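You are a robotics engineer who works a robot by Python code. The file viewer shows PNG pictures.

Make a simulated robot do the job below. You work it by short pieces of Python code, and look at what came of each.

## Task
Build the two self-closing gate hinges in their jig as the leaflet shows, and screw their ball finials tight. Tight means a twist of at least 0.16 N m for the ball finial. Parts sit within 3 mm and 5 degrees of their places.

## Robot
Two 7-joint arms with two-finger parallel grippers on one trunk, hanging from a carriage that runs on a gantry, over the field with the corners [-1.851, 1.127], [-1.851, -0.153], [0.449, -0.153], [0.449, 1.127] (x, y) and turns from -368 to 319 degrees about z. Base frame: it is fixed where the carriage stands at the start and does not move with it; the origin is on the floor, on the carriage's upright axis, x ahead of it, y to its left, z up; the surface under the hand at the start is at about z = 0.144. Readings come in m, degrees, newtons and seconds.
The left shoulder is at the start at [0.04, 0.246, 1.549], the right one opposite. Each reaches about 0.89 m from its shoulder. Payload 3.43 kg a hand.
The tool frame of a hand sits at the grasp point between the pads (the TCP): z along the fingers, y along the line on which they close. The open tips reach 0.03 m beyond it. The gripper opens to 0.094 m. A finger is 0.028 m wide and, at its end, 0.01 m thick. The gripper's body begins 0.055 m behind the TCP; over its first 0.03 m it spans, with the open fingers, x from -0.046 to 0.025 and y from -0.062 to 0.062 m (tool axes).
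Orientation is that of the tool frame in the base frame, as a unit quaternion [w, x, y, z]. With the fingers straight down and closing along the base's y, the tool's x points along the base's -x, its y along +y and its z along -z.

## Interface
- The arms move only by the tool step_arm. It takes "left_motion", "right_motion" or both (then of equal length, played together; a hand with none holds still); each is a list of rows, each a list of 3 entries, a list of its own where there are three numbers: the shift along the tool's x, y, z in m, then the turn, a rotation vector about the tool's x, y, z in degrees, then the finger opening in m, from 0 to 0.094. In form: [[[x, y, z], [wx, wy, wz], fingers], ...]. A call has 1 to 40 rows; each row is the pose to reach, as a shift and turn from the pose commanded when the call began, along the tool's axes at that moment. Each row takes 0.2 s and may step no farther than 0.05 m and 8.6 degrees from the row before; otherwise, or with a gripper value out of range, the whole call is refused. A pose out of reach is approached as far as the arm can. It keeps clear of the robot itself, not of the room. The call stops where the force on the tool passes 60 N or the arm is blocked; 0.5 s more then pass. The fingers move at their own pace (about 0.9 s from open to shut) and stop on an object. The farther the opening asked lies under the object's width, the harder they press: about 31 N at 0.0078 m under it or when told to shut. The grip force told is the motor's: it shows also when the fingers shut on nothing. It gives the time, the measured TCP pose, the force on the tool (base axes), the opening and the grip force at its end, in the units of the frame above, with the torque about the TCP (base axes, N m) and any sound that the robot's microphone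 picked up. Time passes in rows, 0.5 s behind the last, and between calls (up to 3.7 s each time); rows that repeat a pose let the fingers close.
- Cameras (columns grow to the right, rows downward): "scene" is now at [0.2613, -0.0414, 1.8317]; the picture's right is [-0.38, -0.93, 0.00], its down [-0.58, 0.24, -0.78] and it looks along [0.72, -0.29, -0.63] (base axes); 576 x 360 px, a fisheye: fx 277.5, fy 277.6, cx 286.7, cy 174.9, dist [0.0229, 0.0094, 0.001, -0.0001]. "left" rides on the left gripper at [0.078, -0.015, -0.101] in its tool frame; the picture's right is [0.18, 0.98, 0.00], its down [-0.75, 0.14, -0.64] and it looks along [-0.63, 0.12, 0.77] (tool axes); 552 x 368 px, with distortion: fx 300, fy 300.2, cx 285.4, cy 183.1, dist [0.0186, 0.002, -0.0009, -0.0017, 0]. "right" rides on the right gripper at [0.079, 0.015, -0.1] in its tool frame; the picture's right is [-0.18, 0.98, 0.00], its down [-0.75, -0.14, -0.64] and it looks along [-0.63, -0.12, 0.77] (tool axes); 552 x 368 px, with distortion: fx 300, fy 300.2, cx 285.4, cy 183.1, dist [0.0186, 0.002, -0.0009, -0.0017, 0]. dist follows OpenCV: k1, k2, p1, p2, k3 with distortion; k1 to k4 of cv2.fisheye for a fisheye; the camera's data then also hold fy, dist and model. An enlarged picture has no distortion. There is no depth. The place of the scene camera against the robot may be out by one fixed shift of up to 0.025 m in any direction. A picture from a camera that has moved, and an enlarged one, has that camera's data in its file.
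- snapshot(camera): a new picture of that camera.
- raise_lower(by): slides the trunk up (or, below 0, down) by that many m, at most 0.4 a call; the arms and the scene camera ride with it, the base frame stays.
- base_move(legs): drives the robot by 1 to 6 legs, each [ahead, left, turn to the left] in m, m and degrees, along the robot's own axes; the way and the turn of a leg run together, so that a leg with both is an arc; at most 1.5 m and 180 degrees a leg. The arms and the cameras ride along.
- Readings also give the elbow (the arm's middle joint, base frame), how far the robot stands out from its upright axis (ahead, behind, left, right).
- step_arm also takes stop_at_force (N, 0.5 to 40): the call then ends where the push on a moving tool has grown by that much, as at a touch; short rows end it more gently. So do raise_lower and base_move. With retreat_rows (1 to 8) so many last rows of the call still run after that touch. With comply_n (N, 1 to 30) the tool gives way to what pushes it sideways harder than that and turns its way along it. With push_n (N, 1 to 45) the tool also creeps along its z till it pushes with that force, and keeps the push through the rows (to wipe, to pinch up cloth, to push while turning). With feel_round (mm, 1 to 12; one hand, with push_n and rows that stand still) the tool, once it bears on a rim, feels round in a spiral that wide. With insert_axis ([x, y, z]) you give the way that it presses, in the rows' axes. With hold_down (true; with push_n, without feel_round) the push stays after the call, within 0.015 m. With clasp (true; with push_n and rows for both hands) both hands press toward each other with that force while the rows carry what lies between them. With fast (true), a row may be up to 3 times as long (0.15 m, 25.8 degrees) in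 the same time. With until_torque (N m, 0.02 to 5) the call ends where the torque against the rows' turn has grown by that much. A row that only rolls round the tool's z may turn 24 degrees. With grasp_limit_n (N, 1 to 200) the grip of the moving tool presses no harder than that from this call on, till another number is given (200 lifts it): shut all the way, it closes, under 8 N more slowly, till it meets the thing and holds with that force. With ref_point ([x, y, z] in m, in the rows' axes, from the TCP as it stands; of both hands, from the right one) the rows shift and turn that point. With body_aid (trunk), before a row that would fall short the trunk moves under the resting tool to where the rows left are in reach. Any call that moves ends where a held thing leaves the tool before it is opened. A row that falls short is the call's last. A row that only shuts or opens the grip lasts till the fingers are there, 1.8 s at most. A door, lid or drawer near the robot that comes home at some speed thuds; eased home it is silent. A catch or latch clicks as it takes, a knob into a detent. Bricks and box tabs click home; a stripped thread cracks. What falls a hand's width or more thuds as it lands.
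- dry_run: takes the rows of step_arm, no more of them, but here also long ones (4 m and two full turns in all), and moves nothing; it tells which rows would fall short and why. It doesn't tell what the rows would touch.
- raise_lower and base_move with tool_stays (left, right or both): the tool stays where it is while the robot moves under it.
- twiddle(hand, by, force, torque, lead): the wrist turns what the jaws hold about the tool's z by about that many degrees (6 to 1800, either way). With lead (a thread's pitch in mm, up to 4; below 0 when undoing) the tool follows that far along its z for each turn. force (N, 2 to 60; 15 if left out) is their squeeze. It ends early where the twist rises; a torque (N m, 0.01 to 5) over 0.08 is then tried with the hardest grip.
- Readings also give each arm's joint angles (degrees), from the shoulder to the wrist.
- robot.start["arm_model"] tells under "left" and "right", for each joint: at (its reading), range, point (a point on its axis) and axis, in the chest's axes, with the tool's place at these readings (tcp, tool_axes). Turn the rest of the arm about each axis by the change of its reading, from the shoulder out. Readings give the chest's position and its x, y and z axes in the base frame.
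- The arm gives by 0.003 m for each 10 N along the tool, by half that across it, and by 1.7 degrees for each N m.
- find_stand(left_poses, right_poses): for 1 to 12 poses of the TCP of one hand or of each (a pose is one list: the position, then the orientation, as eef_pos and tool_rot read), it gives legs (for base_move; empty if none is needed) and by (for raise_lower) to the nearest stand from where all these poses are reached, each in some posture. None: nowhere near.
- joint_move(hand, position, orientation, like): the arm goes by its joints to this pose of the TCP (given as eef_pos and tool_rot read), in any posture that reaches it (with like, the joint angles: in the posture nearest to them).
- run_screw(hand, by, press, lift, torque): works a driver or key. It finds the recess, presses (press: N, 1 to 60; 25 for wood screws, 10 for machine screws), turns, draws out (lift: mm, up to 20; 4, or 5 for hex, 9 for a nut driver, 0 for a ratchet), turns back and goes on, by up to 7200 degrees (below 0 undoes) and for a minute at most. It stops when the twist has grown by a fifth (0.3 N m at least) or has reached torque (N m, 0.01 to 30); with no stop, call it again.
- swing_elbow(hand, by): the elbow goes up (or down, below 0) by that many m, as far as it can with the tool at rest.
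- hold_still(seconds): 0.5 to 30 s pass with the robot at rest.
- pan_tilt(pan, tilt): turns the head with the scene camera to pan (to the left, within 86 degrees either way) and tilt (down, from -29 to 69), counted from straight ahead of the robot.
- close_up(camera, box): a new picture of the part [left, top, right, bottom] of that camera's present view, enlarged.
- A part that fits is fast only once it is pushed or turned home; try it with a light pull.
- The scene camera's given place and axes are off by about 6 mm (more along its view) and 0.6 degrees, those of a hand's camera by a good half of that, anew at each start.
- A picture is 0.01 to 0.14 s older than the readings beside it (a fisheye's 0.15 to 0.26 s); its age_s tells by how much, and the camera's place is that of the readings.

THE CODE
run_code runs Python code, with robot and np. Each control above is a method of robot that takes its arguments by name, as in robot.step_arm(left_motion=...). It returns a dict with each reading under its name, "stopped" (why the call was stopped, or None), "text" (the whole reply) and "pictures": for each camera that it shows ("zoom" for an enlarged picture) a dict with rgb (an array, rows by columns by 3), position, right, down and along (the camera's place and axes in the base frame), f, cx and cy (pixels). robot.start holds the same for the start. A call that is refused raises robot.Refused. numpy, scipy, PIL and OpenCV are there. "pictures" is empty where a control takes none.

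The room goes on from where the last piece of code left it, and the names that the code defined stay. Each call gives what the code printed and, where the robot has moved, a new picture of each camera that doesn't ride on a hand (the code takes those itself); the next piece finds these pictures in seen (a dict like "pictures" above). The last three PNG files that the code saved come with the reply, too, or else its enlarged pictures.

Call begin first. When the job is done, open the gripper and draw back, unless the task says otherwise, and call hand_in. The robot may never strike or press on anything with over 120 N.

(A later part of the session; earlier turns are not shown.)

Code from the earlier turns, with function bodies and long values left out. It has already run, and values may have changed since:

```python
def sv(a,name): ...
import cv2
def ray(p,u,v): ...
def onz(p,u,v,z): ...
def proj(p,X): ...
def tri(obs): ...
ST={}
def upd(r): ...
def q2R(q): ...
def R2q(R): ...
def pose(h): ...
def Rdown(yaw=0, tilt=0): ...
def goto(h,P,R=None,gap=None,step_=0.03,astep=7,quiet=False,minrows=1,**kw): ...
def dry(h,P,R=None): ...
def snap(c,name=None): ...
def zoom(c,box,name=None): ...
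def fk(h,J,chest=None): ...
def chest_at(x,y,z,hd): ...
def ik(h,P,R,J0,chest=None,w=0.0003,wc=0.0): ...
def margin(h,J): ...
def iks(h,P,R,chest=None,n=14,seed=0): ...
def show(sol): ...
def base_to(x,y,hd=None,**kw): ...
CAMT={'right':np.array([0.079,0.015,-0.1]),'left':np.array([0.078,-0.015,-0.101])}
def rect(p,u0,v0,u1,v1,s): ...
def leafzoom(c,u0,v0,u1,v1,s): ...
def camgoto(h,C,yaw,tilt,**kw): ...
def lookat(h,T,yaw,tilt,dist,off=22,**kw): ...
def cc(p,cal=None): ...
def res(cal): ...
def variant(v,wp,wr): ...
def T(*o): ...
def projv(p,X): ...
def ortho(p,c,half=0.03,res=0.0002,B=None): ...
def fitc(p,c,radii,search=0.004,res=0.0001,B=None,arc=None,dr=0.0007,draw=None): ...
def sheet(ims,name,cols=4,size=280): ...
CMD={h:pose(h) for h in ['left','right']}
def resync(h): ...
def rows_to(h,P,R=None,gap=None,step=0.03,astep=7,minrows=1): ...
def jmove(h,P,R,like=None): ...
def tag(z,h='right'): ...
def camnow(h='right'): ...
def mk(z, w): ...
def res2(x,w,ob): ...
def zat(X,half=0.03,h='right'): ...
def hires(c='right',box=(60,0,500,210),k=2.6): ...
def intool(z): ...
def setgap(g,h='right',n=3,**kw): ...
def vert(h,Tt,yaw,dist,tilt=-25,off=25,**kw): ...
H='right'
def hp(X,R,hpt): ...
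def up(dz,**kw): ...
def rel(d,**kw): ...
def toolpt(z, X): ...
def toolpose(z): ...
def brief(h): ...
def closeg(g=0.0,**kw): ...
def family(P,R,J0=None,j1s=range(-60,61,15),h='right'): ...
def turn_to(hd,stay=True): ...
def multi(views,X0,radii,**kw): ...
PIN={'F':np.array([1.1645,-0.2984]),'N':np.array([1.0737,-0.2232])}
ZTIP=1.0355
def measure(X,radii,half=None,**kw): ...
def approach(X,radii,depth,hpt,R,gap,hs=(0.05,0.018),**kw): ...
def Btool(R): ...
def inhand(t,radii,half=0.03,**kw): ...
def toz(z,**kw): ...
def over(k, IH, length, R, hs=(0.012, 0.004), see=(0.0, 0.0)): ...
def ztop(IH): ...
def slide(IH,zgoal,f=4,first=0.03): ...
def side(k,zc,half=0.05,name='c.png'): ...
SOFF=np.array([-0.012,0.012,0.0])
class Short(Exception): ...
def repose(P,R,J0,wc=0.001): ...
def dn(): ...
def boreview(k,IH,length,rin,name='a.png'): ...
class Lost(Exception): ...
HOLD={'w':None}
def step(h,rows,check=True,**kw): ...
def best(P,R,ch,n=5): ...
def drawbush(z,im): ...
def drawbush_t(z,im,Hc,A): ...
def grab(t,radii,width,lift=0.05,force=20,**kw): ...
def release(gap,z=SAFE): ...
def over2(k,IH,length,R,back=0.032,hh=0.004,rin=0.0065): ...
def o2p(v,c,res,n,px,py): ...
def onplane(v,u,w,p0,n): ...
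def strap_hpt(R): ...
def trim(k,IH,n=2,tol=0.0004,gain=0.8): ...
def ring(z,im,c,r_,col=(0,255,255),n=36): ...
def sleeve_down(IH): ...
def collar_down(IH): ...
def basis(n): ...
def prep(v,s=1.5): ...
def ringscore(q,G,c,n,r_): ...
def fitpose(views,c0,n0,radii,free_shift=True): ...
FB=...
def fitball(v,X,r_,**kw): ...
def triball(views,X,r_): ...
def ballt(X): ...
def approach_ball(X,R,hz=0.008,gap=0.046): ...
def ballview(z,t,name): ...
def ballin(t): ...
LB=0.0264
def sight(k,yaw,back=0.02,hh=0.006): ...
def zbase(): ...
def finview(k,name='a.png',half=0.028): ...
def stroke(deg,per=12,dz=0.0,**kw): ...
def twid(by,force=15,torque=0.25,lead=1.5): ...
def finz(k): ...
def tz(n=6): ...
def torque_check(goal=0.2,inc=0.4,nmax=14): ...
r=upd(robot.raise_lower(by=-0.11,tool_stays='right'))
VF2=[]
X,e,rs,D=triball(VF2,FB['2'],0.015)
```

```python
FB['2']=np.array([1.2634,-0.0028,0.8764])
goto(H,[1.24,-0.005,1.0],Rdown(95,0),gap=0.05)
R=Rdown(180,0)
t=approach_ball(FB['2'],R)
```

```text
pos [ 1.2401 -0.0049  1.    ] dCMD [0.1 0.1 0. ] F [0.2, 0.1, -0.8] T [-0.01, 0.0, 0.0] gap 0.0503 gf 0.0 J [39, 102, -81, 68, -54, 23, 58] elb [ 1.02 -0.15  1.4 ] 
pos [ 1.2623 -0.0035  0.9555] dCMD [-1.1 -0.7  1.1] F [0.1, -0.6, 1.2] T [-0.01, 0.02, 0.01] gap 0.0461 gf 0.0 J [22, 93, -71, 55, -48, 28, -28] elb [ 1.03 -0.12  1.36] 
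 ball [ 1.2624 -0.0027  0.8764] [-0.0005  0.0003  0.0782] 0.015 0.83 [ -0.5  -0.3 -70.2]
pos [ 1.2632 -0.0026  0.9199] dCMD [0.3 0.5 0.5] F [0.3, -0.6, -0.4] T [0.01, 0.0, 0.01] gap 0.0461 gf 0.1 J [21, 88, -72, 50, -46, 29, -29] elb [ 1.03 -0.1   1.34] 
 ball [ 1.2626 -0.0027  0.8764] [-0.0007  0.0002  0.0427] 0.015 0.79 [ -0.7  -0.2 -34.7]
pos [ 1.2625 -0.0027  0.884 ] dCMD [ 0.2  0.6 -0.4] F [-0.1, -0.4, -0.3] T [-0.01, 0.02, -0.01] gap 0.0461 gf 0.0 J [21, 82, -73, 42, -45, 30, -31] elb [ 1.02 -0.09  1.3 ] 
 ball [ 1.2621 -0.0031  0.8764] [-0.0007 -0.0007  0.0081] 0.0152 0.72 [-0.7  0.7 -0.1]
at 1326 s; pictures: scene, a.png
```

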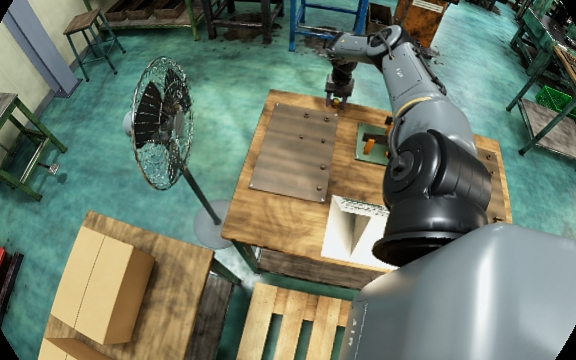

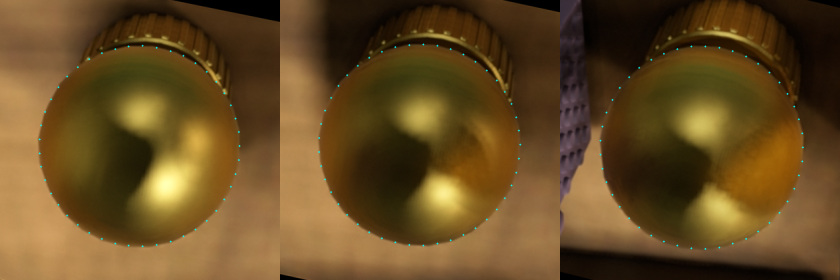

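```python
rel([-0.0004,0.0004,0],quiet=True)
t,z0=ballin(t)
goto(H,None,None,gap=0.035,minrows=3,quiet=True)
closeg(grasp_limit_n=200); HOLD['w']=0.030
up(0.006,step_=0.002,stop_at_force=6)
upd(robot.hold_still(seconds=1.5))
up(0.04,step_=0.006)
IH,z1=ballin(t); ballview(z1,IH,'b.png')
goto(H,[1.15,-0.005,0.95],step_=0.012)
goto(H,[1.12,-0.01,1.05],step_=0.015)
r=upd(robot.raise_lower(by=0.10)); resync(H); brief(H); print(ST['chest position'])
turn_to(72)
goto(H,[1.085,-0.17,1.11],Rdown(190,0),step_=0.015)
C,z1=ballin(IH); IH=C+[0.0002,0,-0.0003]
es=[];D=[]
for yaw in [200,290]:
    e,im=sight('N',yaw); es.append(e); D.append(im)
sheet(D,'a.png',2,250)
```

```text
ball in hand [-0.0007 -0.0006  0.0081] 0.0152 0.76
pos [ 1.2616 -0.0035  0.8846] dCMD [-0.3 -0.6  0.2] F [0.1, 0.1, 0.2] T [-0.02, -0.03, -0.02] gap 0.0282 gf 30.8 J [21, 82, -73, 42, -45, 29, -31] elb [ 1.02 -0.09  1.3 ] 
pos [ 1.2615 -0.0025  0.8898] dCMD [-0.4  0.4 -0.6] F [-0.1, 0.5, -1.9] T [0.02, -0.01, 0.01] gap 0.0282 gf 31.3 J [21, 83, -73, 44, -45, 29, -31] elb [ 1.02 -0.09  1.31] 
pos [ 1.2621 -0.0038  0.931 ] dCMD [ 0.2 -0.9  0.6] F [1.7, -0.2, -2.2] T [0.03, 0.02, 0.0] gap 0.0282 gf 30.8 J [21, 90, -72, 53, -46, 28, -28] elb [ 1.02 -0.11  1.35] 
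 ball in hand [-0.0002  0.      0.0081] 0.0153 0.79
pos [ 1.1488 -0.0055  0.9501] dCMD [-1.2 -0.5  0.1] F [-0.4, -1.1, -1.6] T [0.0, 0.04, 0.02] gap 0.0282 gf 31.0 J [22, 107, -79, 91, -34, 15, -8] elb [ 1.02 -0.15  1.43] 
pos [ 1.1197 -0.0084  1.0504] dCMD [-0.3  1.6  0.4] F [-0.6, -0.3, -1.6] T [0.02, 0.0, -0.02] gap 0.0282 gf 30.7 J [25, 122, -74, 106, -40, 17, -5] elb [ 0.99 -0.18  1.51] 
pos [ 1.12   -0.0102  1.1491] dCMD [0. 0. 0.] F [-0.2, 0.1, -0.9] T [-0.01, 0.01, -0.03] gap 0.0282 gf 31.0 J [25, 122, -74, 106, -40, 17, -6] elb [ 0.99 -0.18  1.61] 
[0.4388, -0.1449, 1.4695]
[0.4427, -0.1443, 72.5] None
pos [ 1.1197 -0.0089  1.1493] dCMD [-0.3  1.3  0.2] F [-0.5, -0.5, -1.1] T [0.01, 0.01, 0.01] gap 0.0282 gf 30.7 J [14, 95, -29, 95, -74, 4, -14] elb [ 1.02 -0.26  1.49] 
pos [ 1.0869 -0.1697  1.1092] dCMD [ 1.9  0.3 -0.8] F [-0.6, 0.0, -1.3] T [0.04, 0.02, -0.02] gap 0.0282 gf 30.8 J [17, 119, -71, 113, -34, 9, -23] elb [ 0.97 -0.31  1.6 ] 
 ball in hand [-0.0002  0.      0.0081] 0.0152 0.73
 yaw 200 tip [ 1.0735 -0.2247  1.0355] [0.004] 1.09 err [ -1.2  -1.6 -31.9] [15.2, 119.3, -83.6, 115.4, -20.7, 4.7, -36.3]
 yaw 290 tip [ 1.0739 -0.2249  1.0355] [0.004] 0.83 err [ -1.1  -1.9 -31.5] [0.1, 119.9, -78.0, 110.8, -10.5, 9.4, -123.4]
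at 1350 s; pictures: scene, b.png, a.png
```

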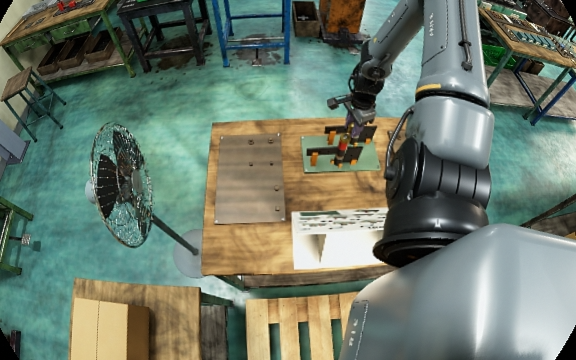

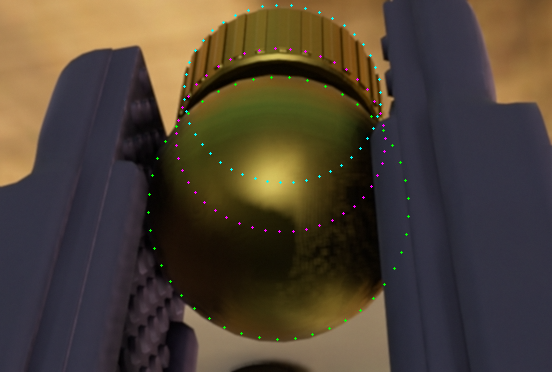

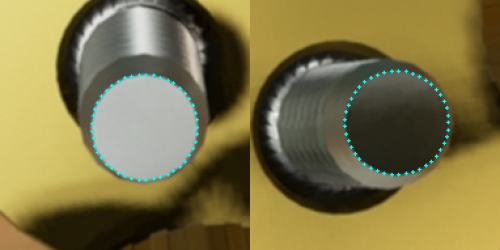

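```python
print(es, IH, HOLD)
e=np.mean(es,0)*[1,1,0]; R=Rdown(290,0); tip=np.array([*PIN['N'],ZTIP])
goto(H,hp(tip+e+[0,0,LB+0.004],R,IH),R,step_=0.008)
up(-0.014,step_=0.0006,stop_at_force=4); print(zbase())
finview('N'); C,z1=ballin(IH); ballview(z1,C,'b.png')
```

```text
[array([-0.0012, -0.0016, -0.0319]), array([-0.0011, -0.0019, -0.0315])] [-0.      0.      0.0078] {'w': 0.03}
pos [ 1.0729 -0.2238  1.0726] dCMD [ 0.4  1.2 -1.1] F [-0.1, -0.1, -1.6] T [0.03, 0.02, -0.01] gap 0.0282 gf 30.7 J [0, 120, -75, 113, -13, 8, -122] elb [ 0.98 -0.27  1.61] 
pos [ 1.0735 -0.2244  1.0632] dCMD [1.  0.6 0. ] F [0.6, -0.5, -3.7] T [0.03, -0.01, -0.03] gap 0.0282 gf 30.9 J [0, 118, -75, 112, -13, 7, -122] elb [ 0.99 -0.27  1.6 ] stopped in row 18 (right hand): the force on the tool changed by as mu
1.0290209966649257
 ball in hand [0.0001 0.     0.0078] 0.0151 0.67
at 1355 s; pictures: scene, a.png, b.png
```

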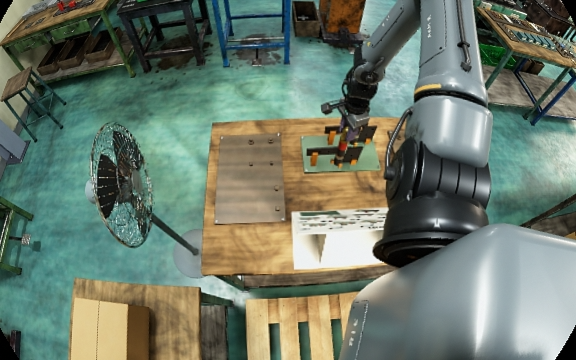

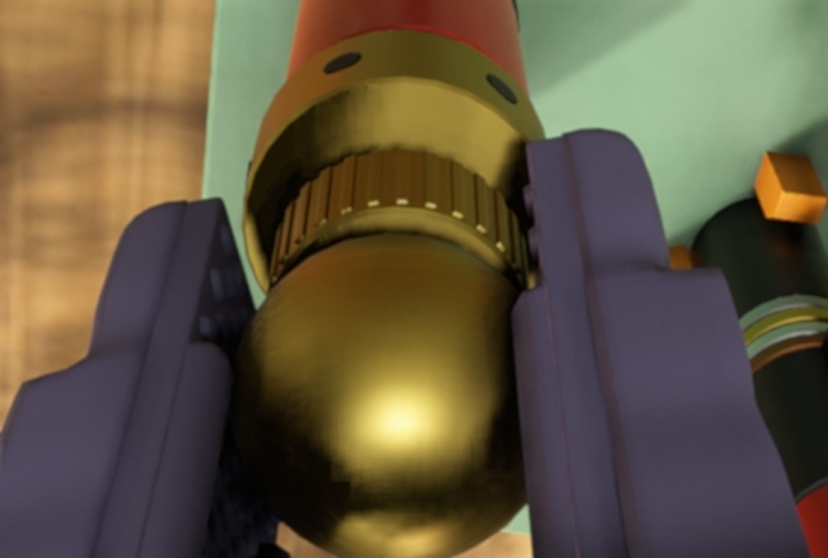

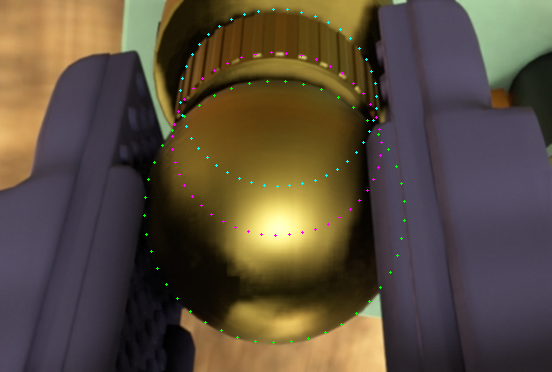

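```python
stroke(250,push_n=4,until_torque=0.12)
finview('N')
```

```text
resync None [ 0.0019  0.0005 -0.0004] [ 0.0392 -0.1077 -0.3764]
pos [ 1.0744 -0.2245  1.0628] dCMD [0. 0. 0.] F [1.0, 3.0, 1.7] T [-0.04, 0.03, 0.05] gap 0.0282 gf 31.1 J [36, 116, -93, 110, -33, 4, 118] elb [ 0.97 -0.35  1.56] 
  dz -0.4 base 1.0286
at 1360 s; pictures: scene, a.png
```

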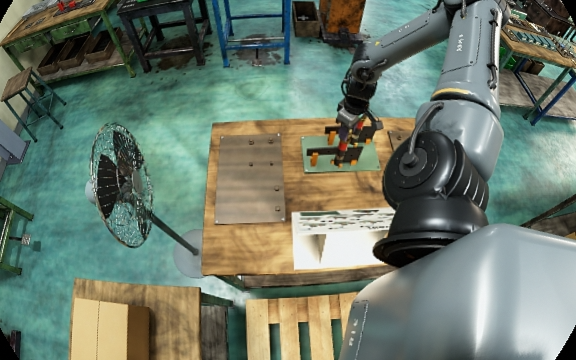

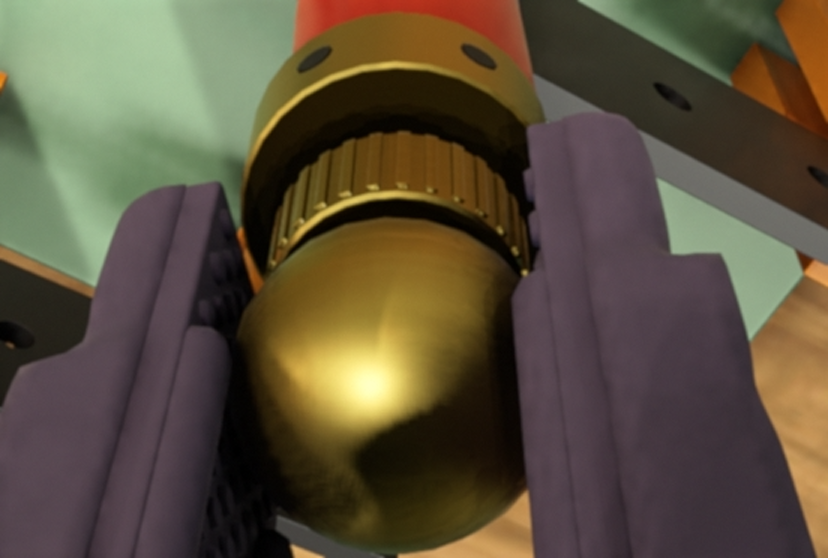

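```python
C,z1=ballin(IH); ballview(z1,C,'b.png')
r=upd(robot.hold_still(seconds=1.0)); print(ST['right_mean force'],ST['right_torque'],pose(H)[0],CMD[H][0])
z=side('N',1.03,0.035)
```

```text
ball in hand [ 0.0001 -0.      0.0078] 0.0152 0.72
[1.14, 2.32, 2.91] [-0.02, 0.01, 0.03] [ 1.0744 -0.2245  1.0628] [ 1.0744 -0.2245  1.0628]
at 1360 s; pictures: scene, b.png, c.png
```

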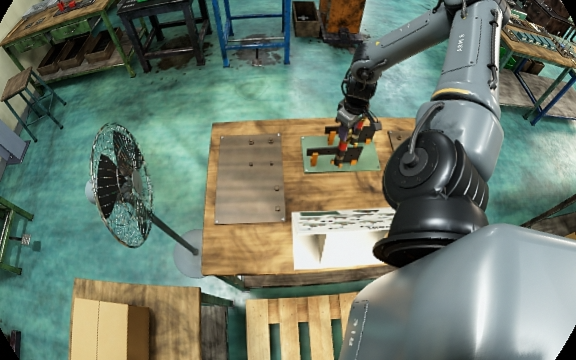

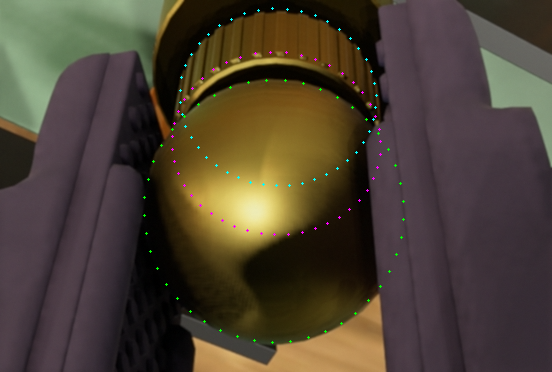

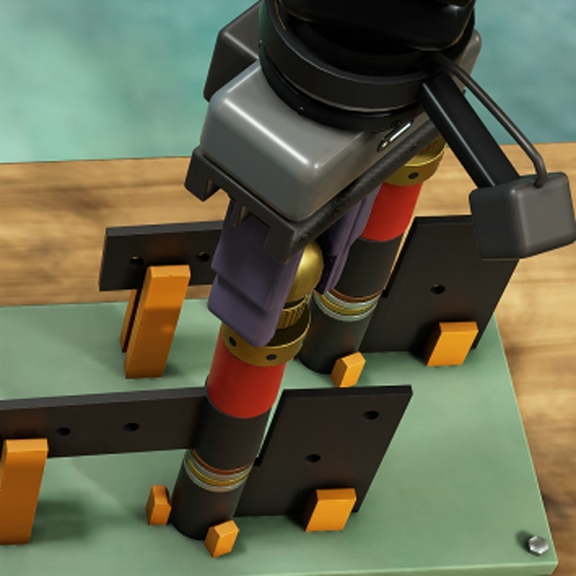

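```python
HOLD['w']=None; twid(720); finz('N'); finview('N')
```

```text
pos [ 1.074  -0.2233  1.0593] dCMD [0. 0. 0.] F [-0.6, 0.1, 0.7] T [0.03, -0.01, 0.0] gap 0.0447 gf 0.0 J [24, 115, -87, 111, -27, 4, 122] elb [ 0.97 -0.33  1.57] 
 dz -3.5 stopped: None
>> fingers rolled: 720.0
>> strokes: 5
 ball z 1.0531 base z 1.0267 0.0152 0.89
at 1407 s; pictures: scene, a.png
```

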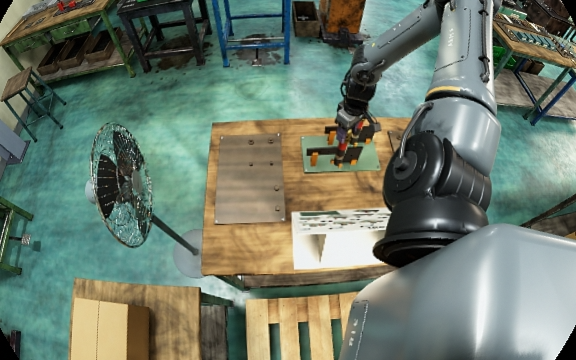

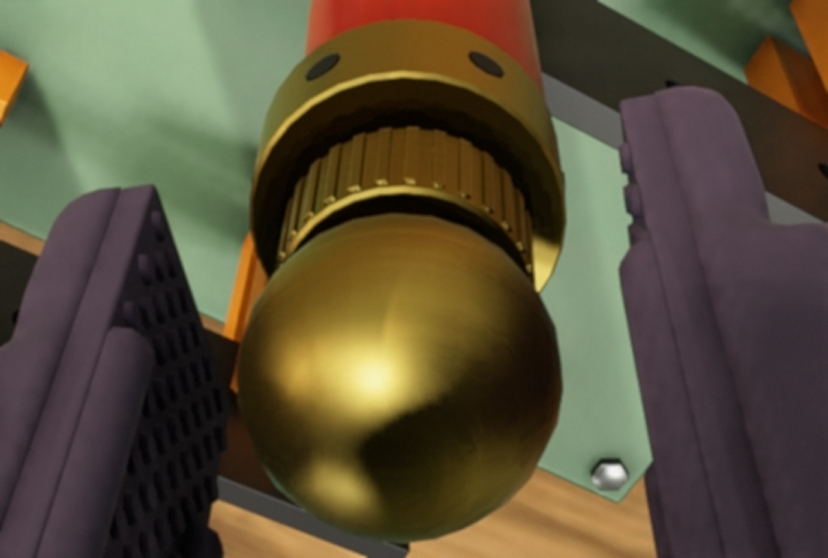

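```python
twid(1080); finz('N'); finview('N')
```

```text
pos [ 1.0746 -0.2235  1.058 ] dCMD [0. 0. 0.] F [0.0, -0.4, -0.5] T [0.02, 0.0, -0.01] gap 0.0442 gf 0.0 J [4, 117, -78, 112, -14, 5, 12] elb [ 0.98 -0.28  1.59] the twist at the wrist rose to the torque asked for
 dz -1.3 stopped: the twist at the wrist rose to the torque asked for
>> fingers rolled: 451.0
>> strokes: 5
 ball z 1.0497 base z 1.0233 0.015 0.97
at 1450 s; pictures: scene, a.png
```

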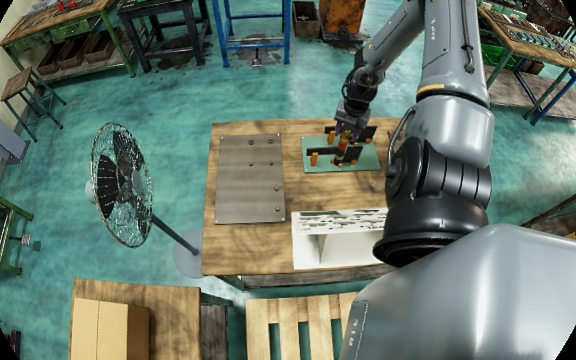

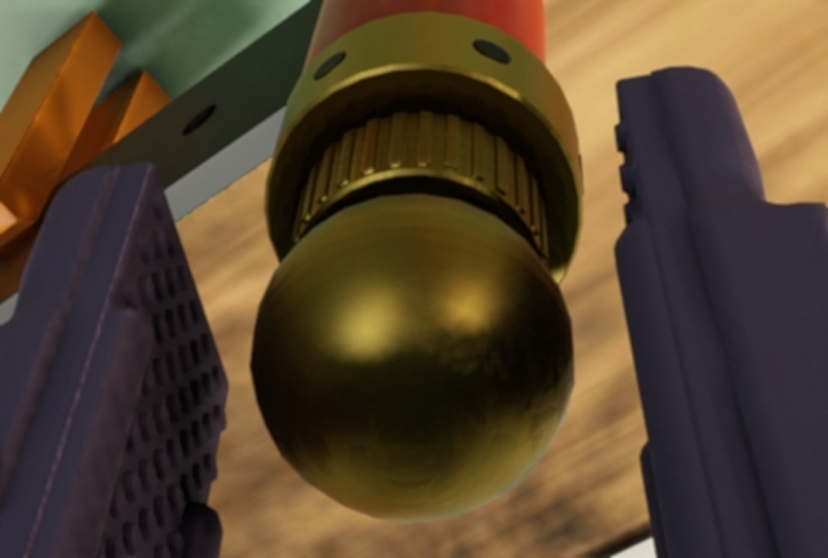

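```python
torque_check()
finz('N')
up(0.06,step_=0.01)
```

```text
pos [ 1.0745 -0.2239  1.058 ] dCMD [-0.1 -0.4  0. ] F [-0.8, -0.8, 2.4] T [0.08, -0.05, -0.02] gap 0.0279 gf 31.2 J [4, 117, -78, 112, -14, 5, 11] elb [ 0.99 -0.28  1.59] 
free -0.008 gripped -0.008
 turned 0.4 twist -0.009 F [-0.7, -0.3, 0.9]
 turned 0.8 twist 0.011 F [-0.6, -0.8, -1.0]
 turned 1.2 twist 0.143 F [0.2, 0.3, 0.1]
 turned 1.6 twist 0.251 F [-0.1, 0.3, 0.0]
 ball z 1.0499 base z 1.0235 0.015 0.95
pos [ 1.0755 -0.2232  1.1175] dCMD [ 0.9  0.3 -0.5] F [0.8, -0.7, -0.6] T [-0.01, -0.01, 0.01] gap 0.0446 gf 0.0 J [6, 126, -77, 117, -15, 9, 14] elb [ 0.96 -0.28  1.64]
at 1469 s; pictures: scene, 1861_zoom.png
```

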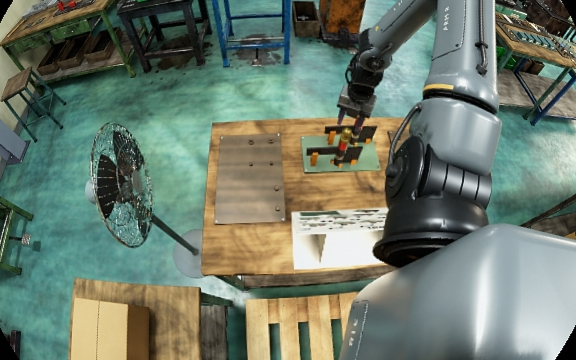

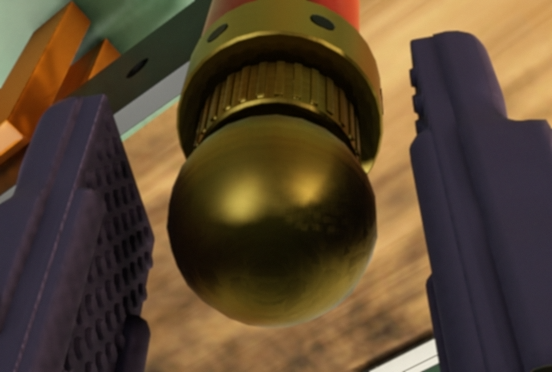

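```python
up(0.04,step_=0.015); setgap(0.094,n=4)
c=snap('scene'); u,v=proj(c,np.array([1.12,-0.23,0.95])+SOFF); print(u,v)
z=zoom('scene',[u-42,v-36,u+42,v+36],'c.png')
print(pose(H))
```

```text
pos [ 1.0755 -0.2215  1.158 ] dCMD [ 0.9  2.  -0. ] F [0.0, 0.6, 1.0] T [0.01, 0.0, 0.01] gap 0.0446 gf 0.0 J [7, 133, -76, 120, -16, 13, 14] elb [ 0.93 -0.28  1.68] 
343.2982338838901 137.28187384222326
(array([ 1.0754, -0.2219,  1.1581]), array([[ 0.8939, -0.4474,  0.0275],
       [-0.4479, -0.894 ,  0.012 ],
       [ 0.0192, -0.023 , -0.9995]]))
at 1472 s; pictures: scene, c.png
```

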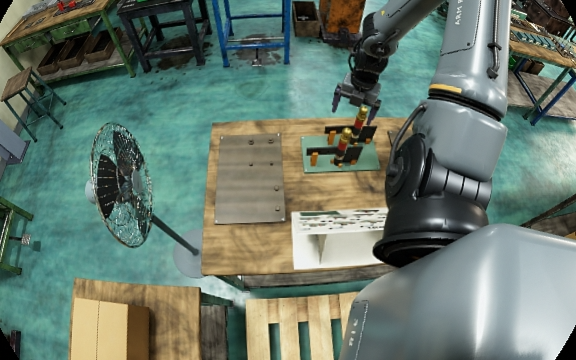

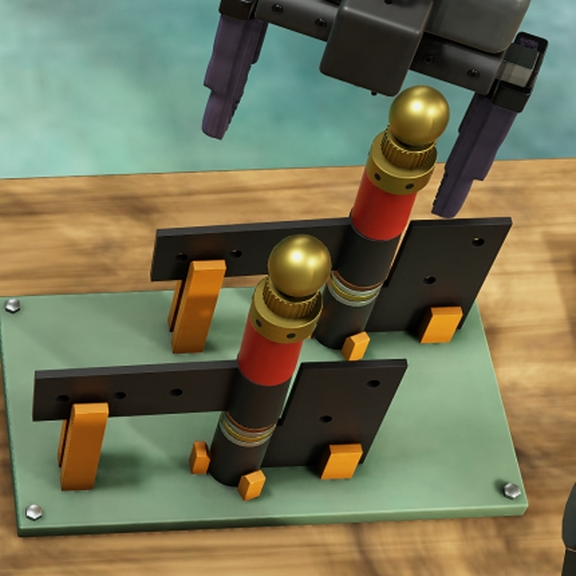

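```python
def lookpose(T,yaw,tilt,dist,off=22):
    R=Rdown(yaw,tilt); a=np.radians(off); d=R@np.array([-np.sin(a),-0.03,np.cos(a)])
    return np.array(T)-d*dist-R@CAMT[H],R
for args in [([1.12,-0.26,0.98],25,30,0.33,25),([1.12,-0.26,0.99],25,25,0.34,25),([1.12,-0.26,0.98],-70,30,0.36,25),([1.12,-0.26,0.98],0,25,0.34,25)]:
    P,R=lookpose(*args); print(args,np.round(P,3),'cam',np.round(P+R@CAMT[H],3),'tip',np.round(P+R@[0,0,0.03],3),'body',np.round(P+R@[0.03,0,-0.25],3))
```

```text
([1.12, -0.26, 0.98], 25, 30, 0.33, 25) [ 0.984 -0.329  1.122] cam [ 0.871 -0.365  1.169] tip [ 0.998 -0.322  1.096] body [ 0.848 -0.393  1.324]
([1.12, -0.26, 0.99], 25, 25, 0.34, 25) [ 0.989 -0.326  1.151] cam [ 0.88  -0.361  1.209] tip [ 1.001 -0.321  1.124] body [ 0.869 -0.382  1.365]
([1.12, -0.26, 0.98], -70, 30, 0.36, 25) [ 1.056 -0.096  1.139] cam [1.029 0.021 1.186] tip [ 1.061 -0.11   1.113] body [1.004 0.046 1.341]
([1.12, -0.26, 0.98], 0, 25, 0.34, 25) [ 0.973 -0.265  1.141] cam [ 0.86  -0.25   1.199] tip [ 0.986 -0.265  1.114] body [ 0.841 -0.265  1.355]
at 1472 s; pictures: none, as the robot has not moved
```

```python
goto(H,[1.05,-0.25,1.17],Rdown(90,0),step_=0.02)
goto(H,[1.03,-0.28,1.17],Rdown(25,0),step_=0.02)
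lookat(H,[1.12,-0.26,0.99],25,25,0.34,25,step_=0.015,stop_at_force=10)
z=zat([1.12,-0.24,0.97],0.14); sv(cv2.resize(z['rgb'],None,fx=2,fy=2,interpolation=cv2.INTER_CUBIC),'a.png')
z=zat([*PIN['N'],0.975],0.09); sv(cv2.resize(z['rgb'],None,fx=2,fy=2,interpolation=cv2.INTER_CUBIC),'b.png')
z=zat([*PIN['F'],0.975],0.09); sv(cv2.resize(z['rgb'],None,fx=2,fy=2,interpolation=cv2.INTER_CUBIC),'c.png')
```

```text
pos [ 1.0505 -0.2494  1.169 ] dCMD [ 0.5  0.6 -1. ] F [0.8, 0.3, 0.0] T [-0.03, 0.0, 0.01] gap 0.094 gf 0.1 J [19, 136, -83, 123, -24, 14, 72] elb [ 0.91 -0.32  1.68] 
pos [ 1.0289 -0.2792  1.1703] dCMD [-1.1  0.8  0.3] F [-0.4, 0.0, -1.0] T [-0.01, 0.02, 0.02] gap 0.094 gf 0.1 J [29, 139, -91, 126, -29, 12, 130] elb [ 0.89 -0.37  1.67] 
pos [ 0.9895 -0.325   1.151 ] dCMD [ 0.3  1.3 -0.3] F [-0.5, -0.1, 0.2] T [-0.02, -0.01, -0.03] gap 0.094 gf 0.1 J [38, 146, -126, 135, 10, -10, 105] elb [ 0.83 -0.42  1.67]
at 1480 s; pictures: scene, a.png, b.png, c.png
```

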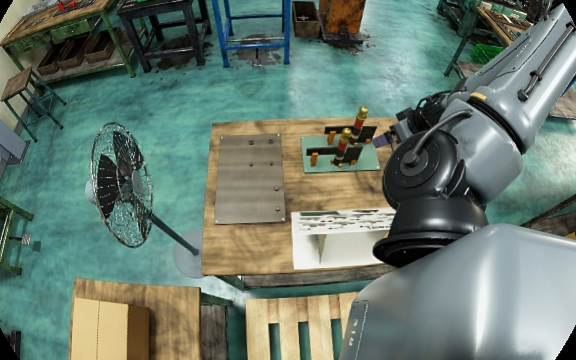

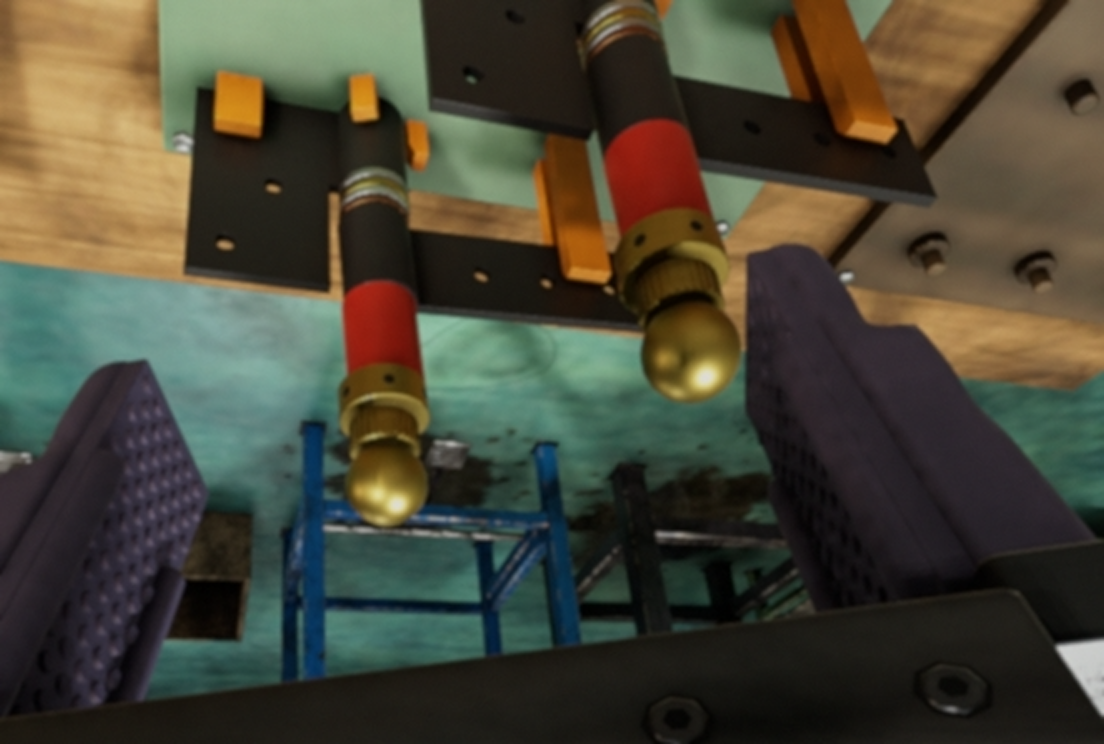

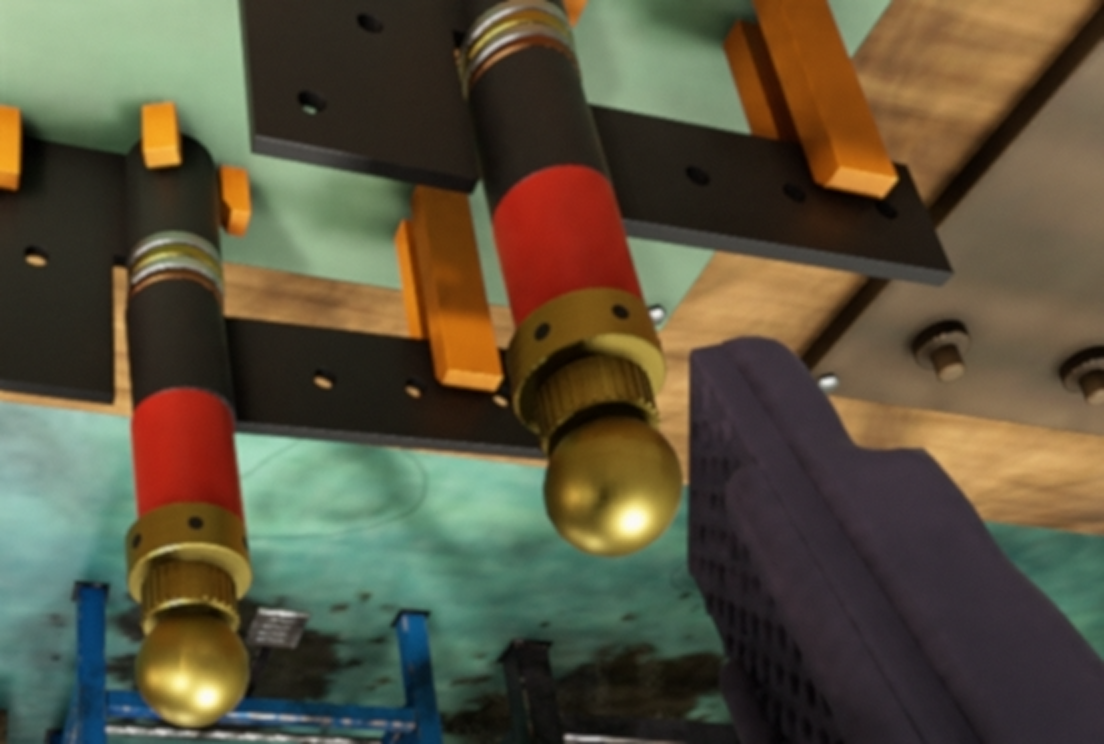

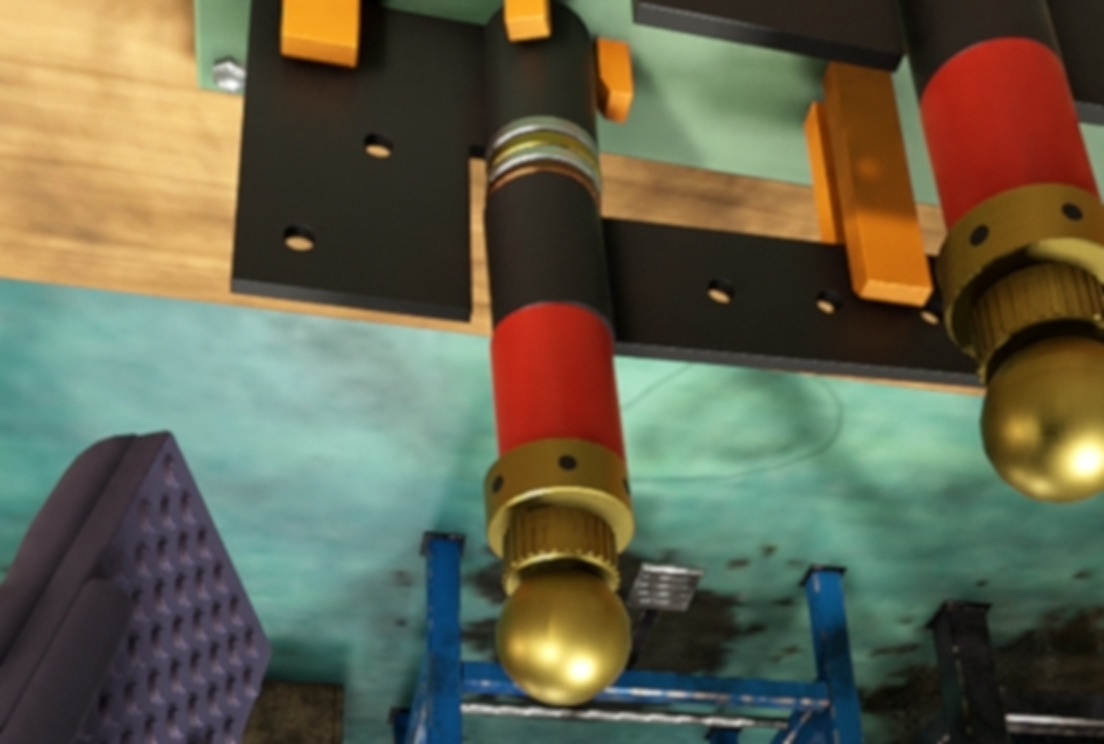

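```python
goto(H,[1.03,-0.28,1.19],Rdown(25,0),step_=0.02,stop_at_force=10)
goto(H,[1.05,-0.33,1.19],Rdown(-20+360,0),step_=0.02,stop_at_force=10) if False else None
c=snap('right'); sv(cv2.resize(np.array(c['rgb']),None,fx=2,fy=2,interpolation=cv2.INTER_CUBIC),'a.png')
P,R=lookpose([1.1,-0.58,0.87],-10,0,0.47,22); print(P)
print(ST['right_joint angles'])
```

```text
pos [ 1.0305 -0.2792  1.19  ] dCMD [0.5 0.8 0. ] F [0.0, 0.8, 0.6] T [0.01, 0.01, 0.01] gap 0.094 gf 0.0 J [15, 142, -88, 127, -17, 15, 134] elb [ 0.89 -0.31  1.71] 
[ 1.0043 -0.564   1.2058]
[15.2, 141.7, -87.8, 126.7, -17.1, 15.1, 134.4]
at 1483 s; pictures: scene, a.png
```

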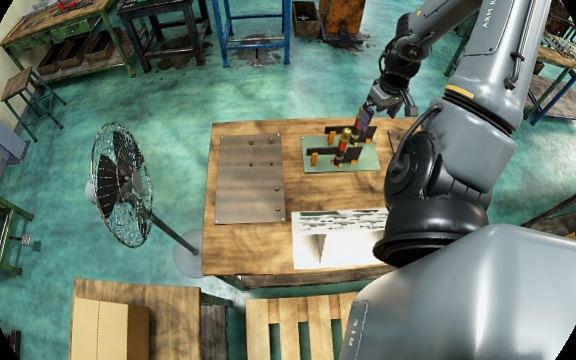

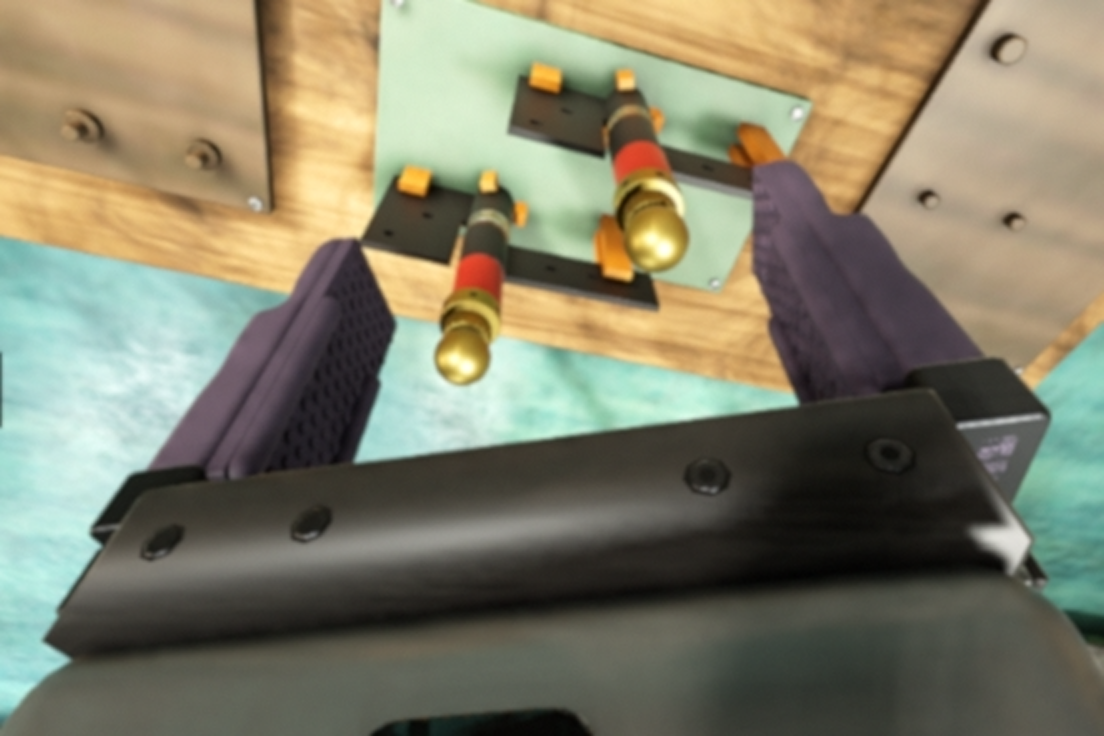

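```python
goto(H,[1.05,-0.27,1.19],Rdown(140,0),step_=0.02,stop_at_force=10)
goto(H,[1.05,-0.30,1.19],Rdown(265,0),step_=0.02,stop_at_force=10)
c=snap('right'); sv(cv2.resize(np.array(c['rgb']),None,fx=2,fy=2,interpolation=cv2.INTER_CUBIC),'a.png')
goto(H,[1.05,-0.42,1.19],Rdown(265,0),step_=0.02,stop_at_force=10)
c=snap('right'); sv(cv2.resize(np.array(c['rgb']),None,fx=2,fy=2,interpolation=cv2.INTER_CUBIC),'b.png')
```

```text
pos [ 1.0497 -0.2695  1.1896] dCMD [-0.3  0.5 -0.4] F [-0.7, 0.5, -0.9] T [-0.01, -0.01, 0.01] gap 0.094 gf 0.1 J [-3, 142, -84, 124, -1, 17, 26] elb [ 0.92 -0.24  1.72] 
pos [ 1.0501 -0.3002  1.1902] dCMD [ 0.1 -0.2  0.2] F [-0.1, -0.1, -0.5] T [0.0, -0.01, -0.06] gap 0.094 gf 0.1 J [-20, 141, -90, 122, 21, 18, -96] elb [ 0.94 -0.18  1.7 ] 
pos [ 1.0501 -0.4184  1.1891] dCMD [ 0.1  1.6 -0.9] F [0.9, 0.6, -0.1] T [-0.01, 0.02, -0.03] gap 0.094 gf 0.1 J [-13, 131, -110, 111, 30, 22, -105] elb [ 0.96 -0.23  1.67]
at 1496 s; pictures: scene, a.png, b.png
```

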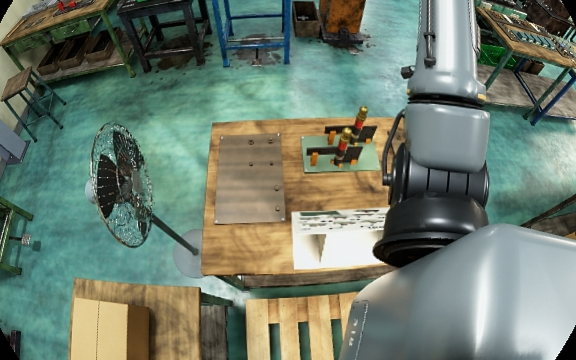

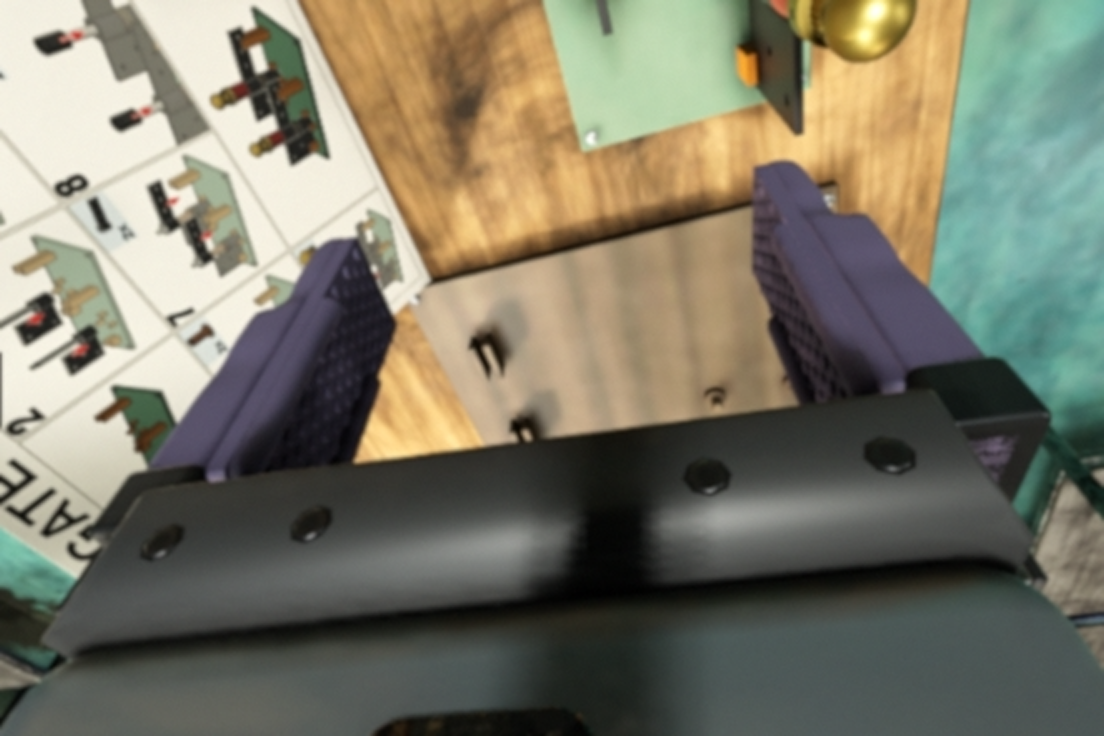

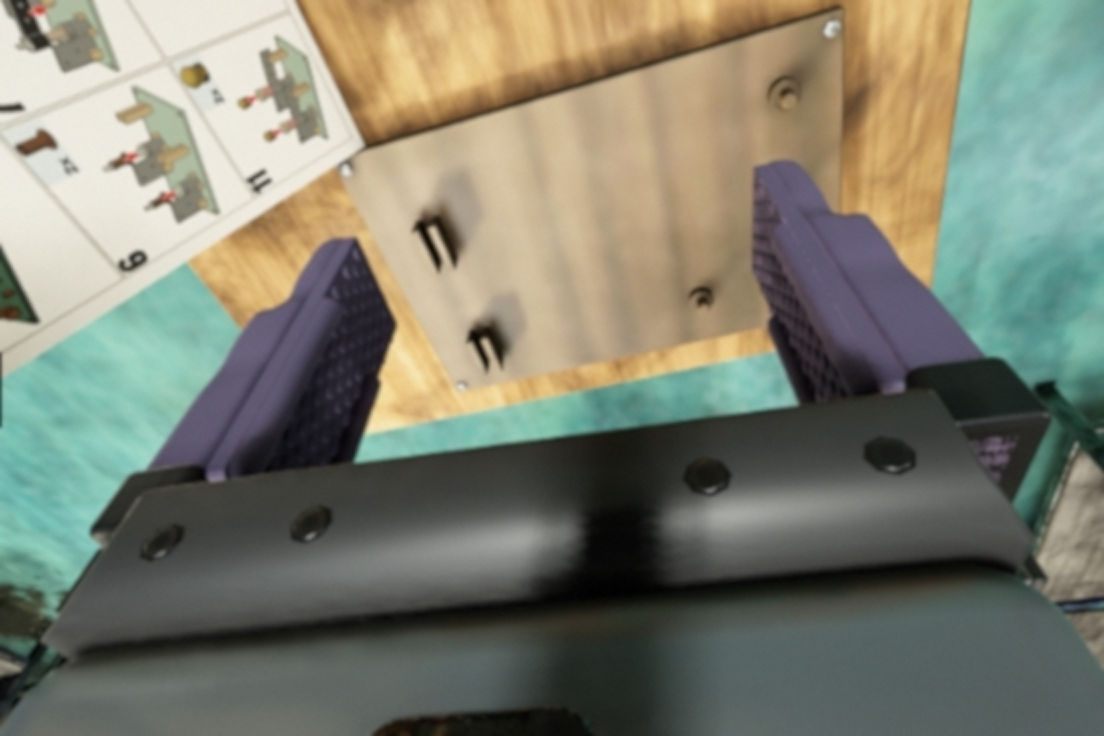

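```python
r=upd(robot.raise_lower(by=0.08)); resync(H); brief(H)
r=upd(robot.hold_still(seconds=2))
c=snap('scene'); u,v=proj(c,np.array([1.12,-0.23,0.95])+SOFF)
z=zoom('scene',[u-40,v-36,u+40,v+36],'c.png'); print(ST['left_finger_gap'],ST['right_finger_gap'],ST['left_eef_pos'])
```

```text
pos [ 1.049  -0.4178  1.268 ] dCMD [0. 0. 0.] F [0.6, 0.4, 0.3] T [-0.02, -0.03, 0.01] gap 0.094 gf 0.1 J [-14, 131, -110, 111, 31, 22, -105] elb [ 0.96 -0.23  1.74] 
0.0938 0.094 [0.3313, 0.1565, 1.1147]
at 1500 s; pictures: scene, c.png
```

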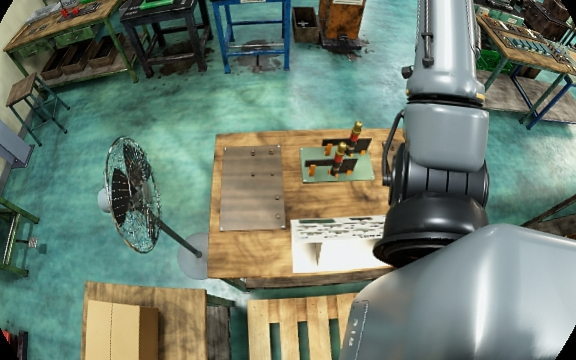

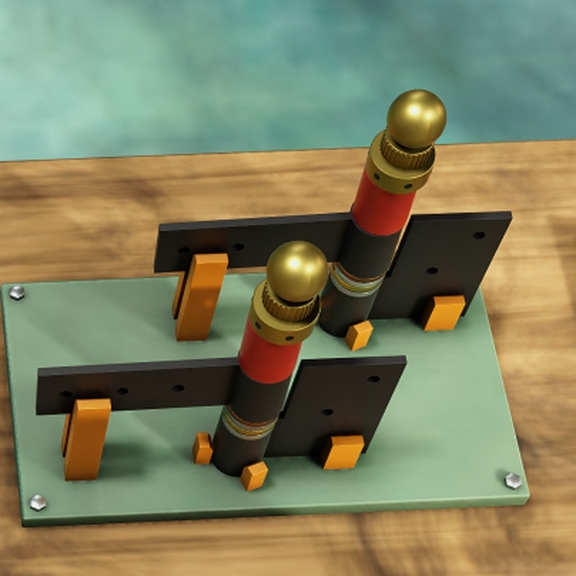

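Request:
hand_in()

```text
Handed in.
```

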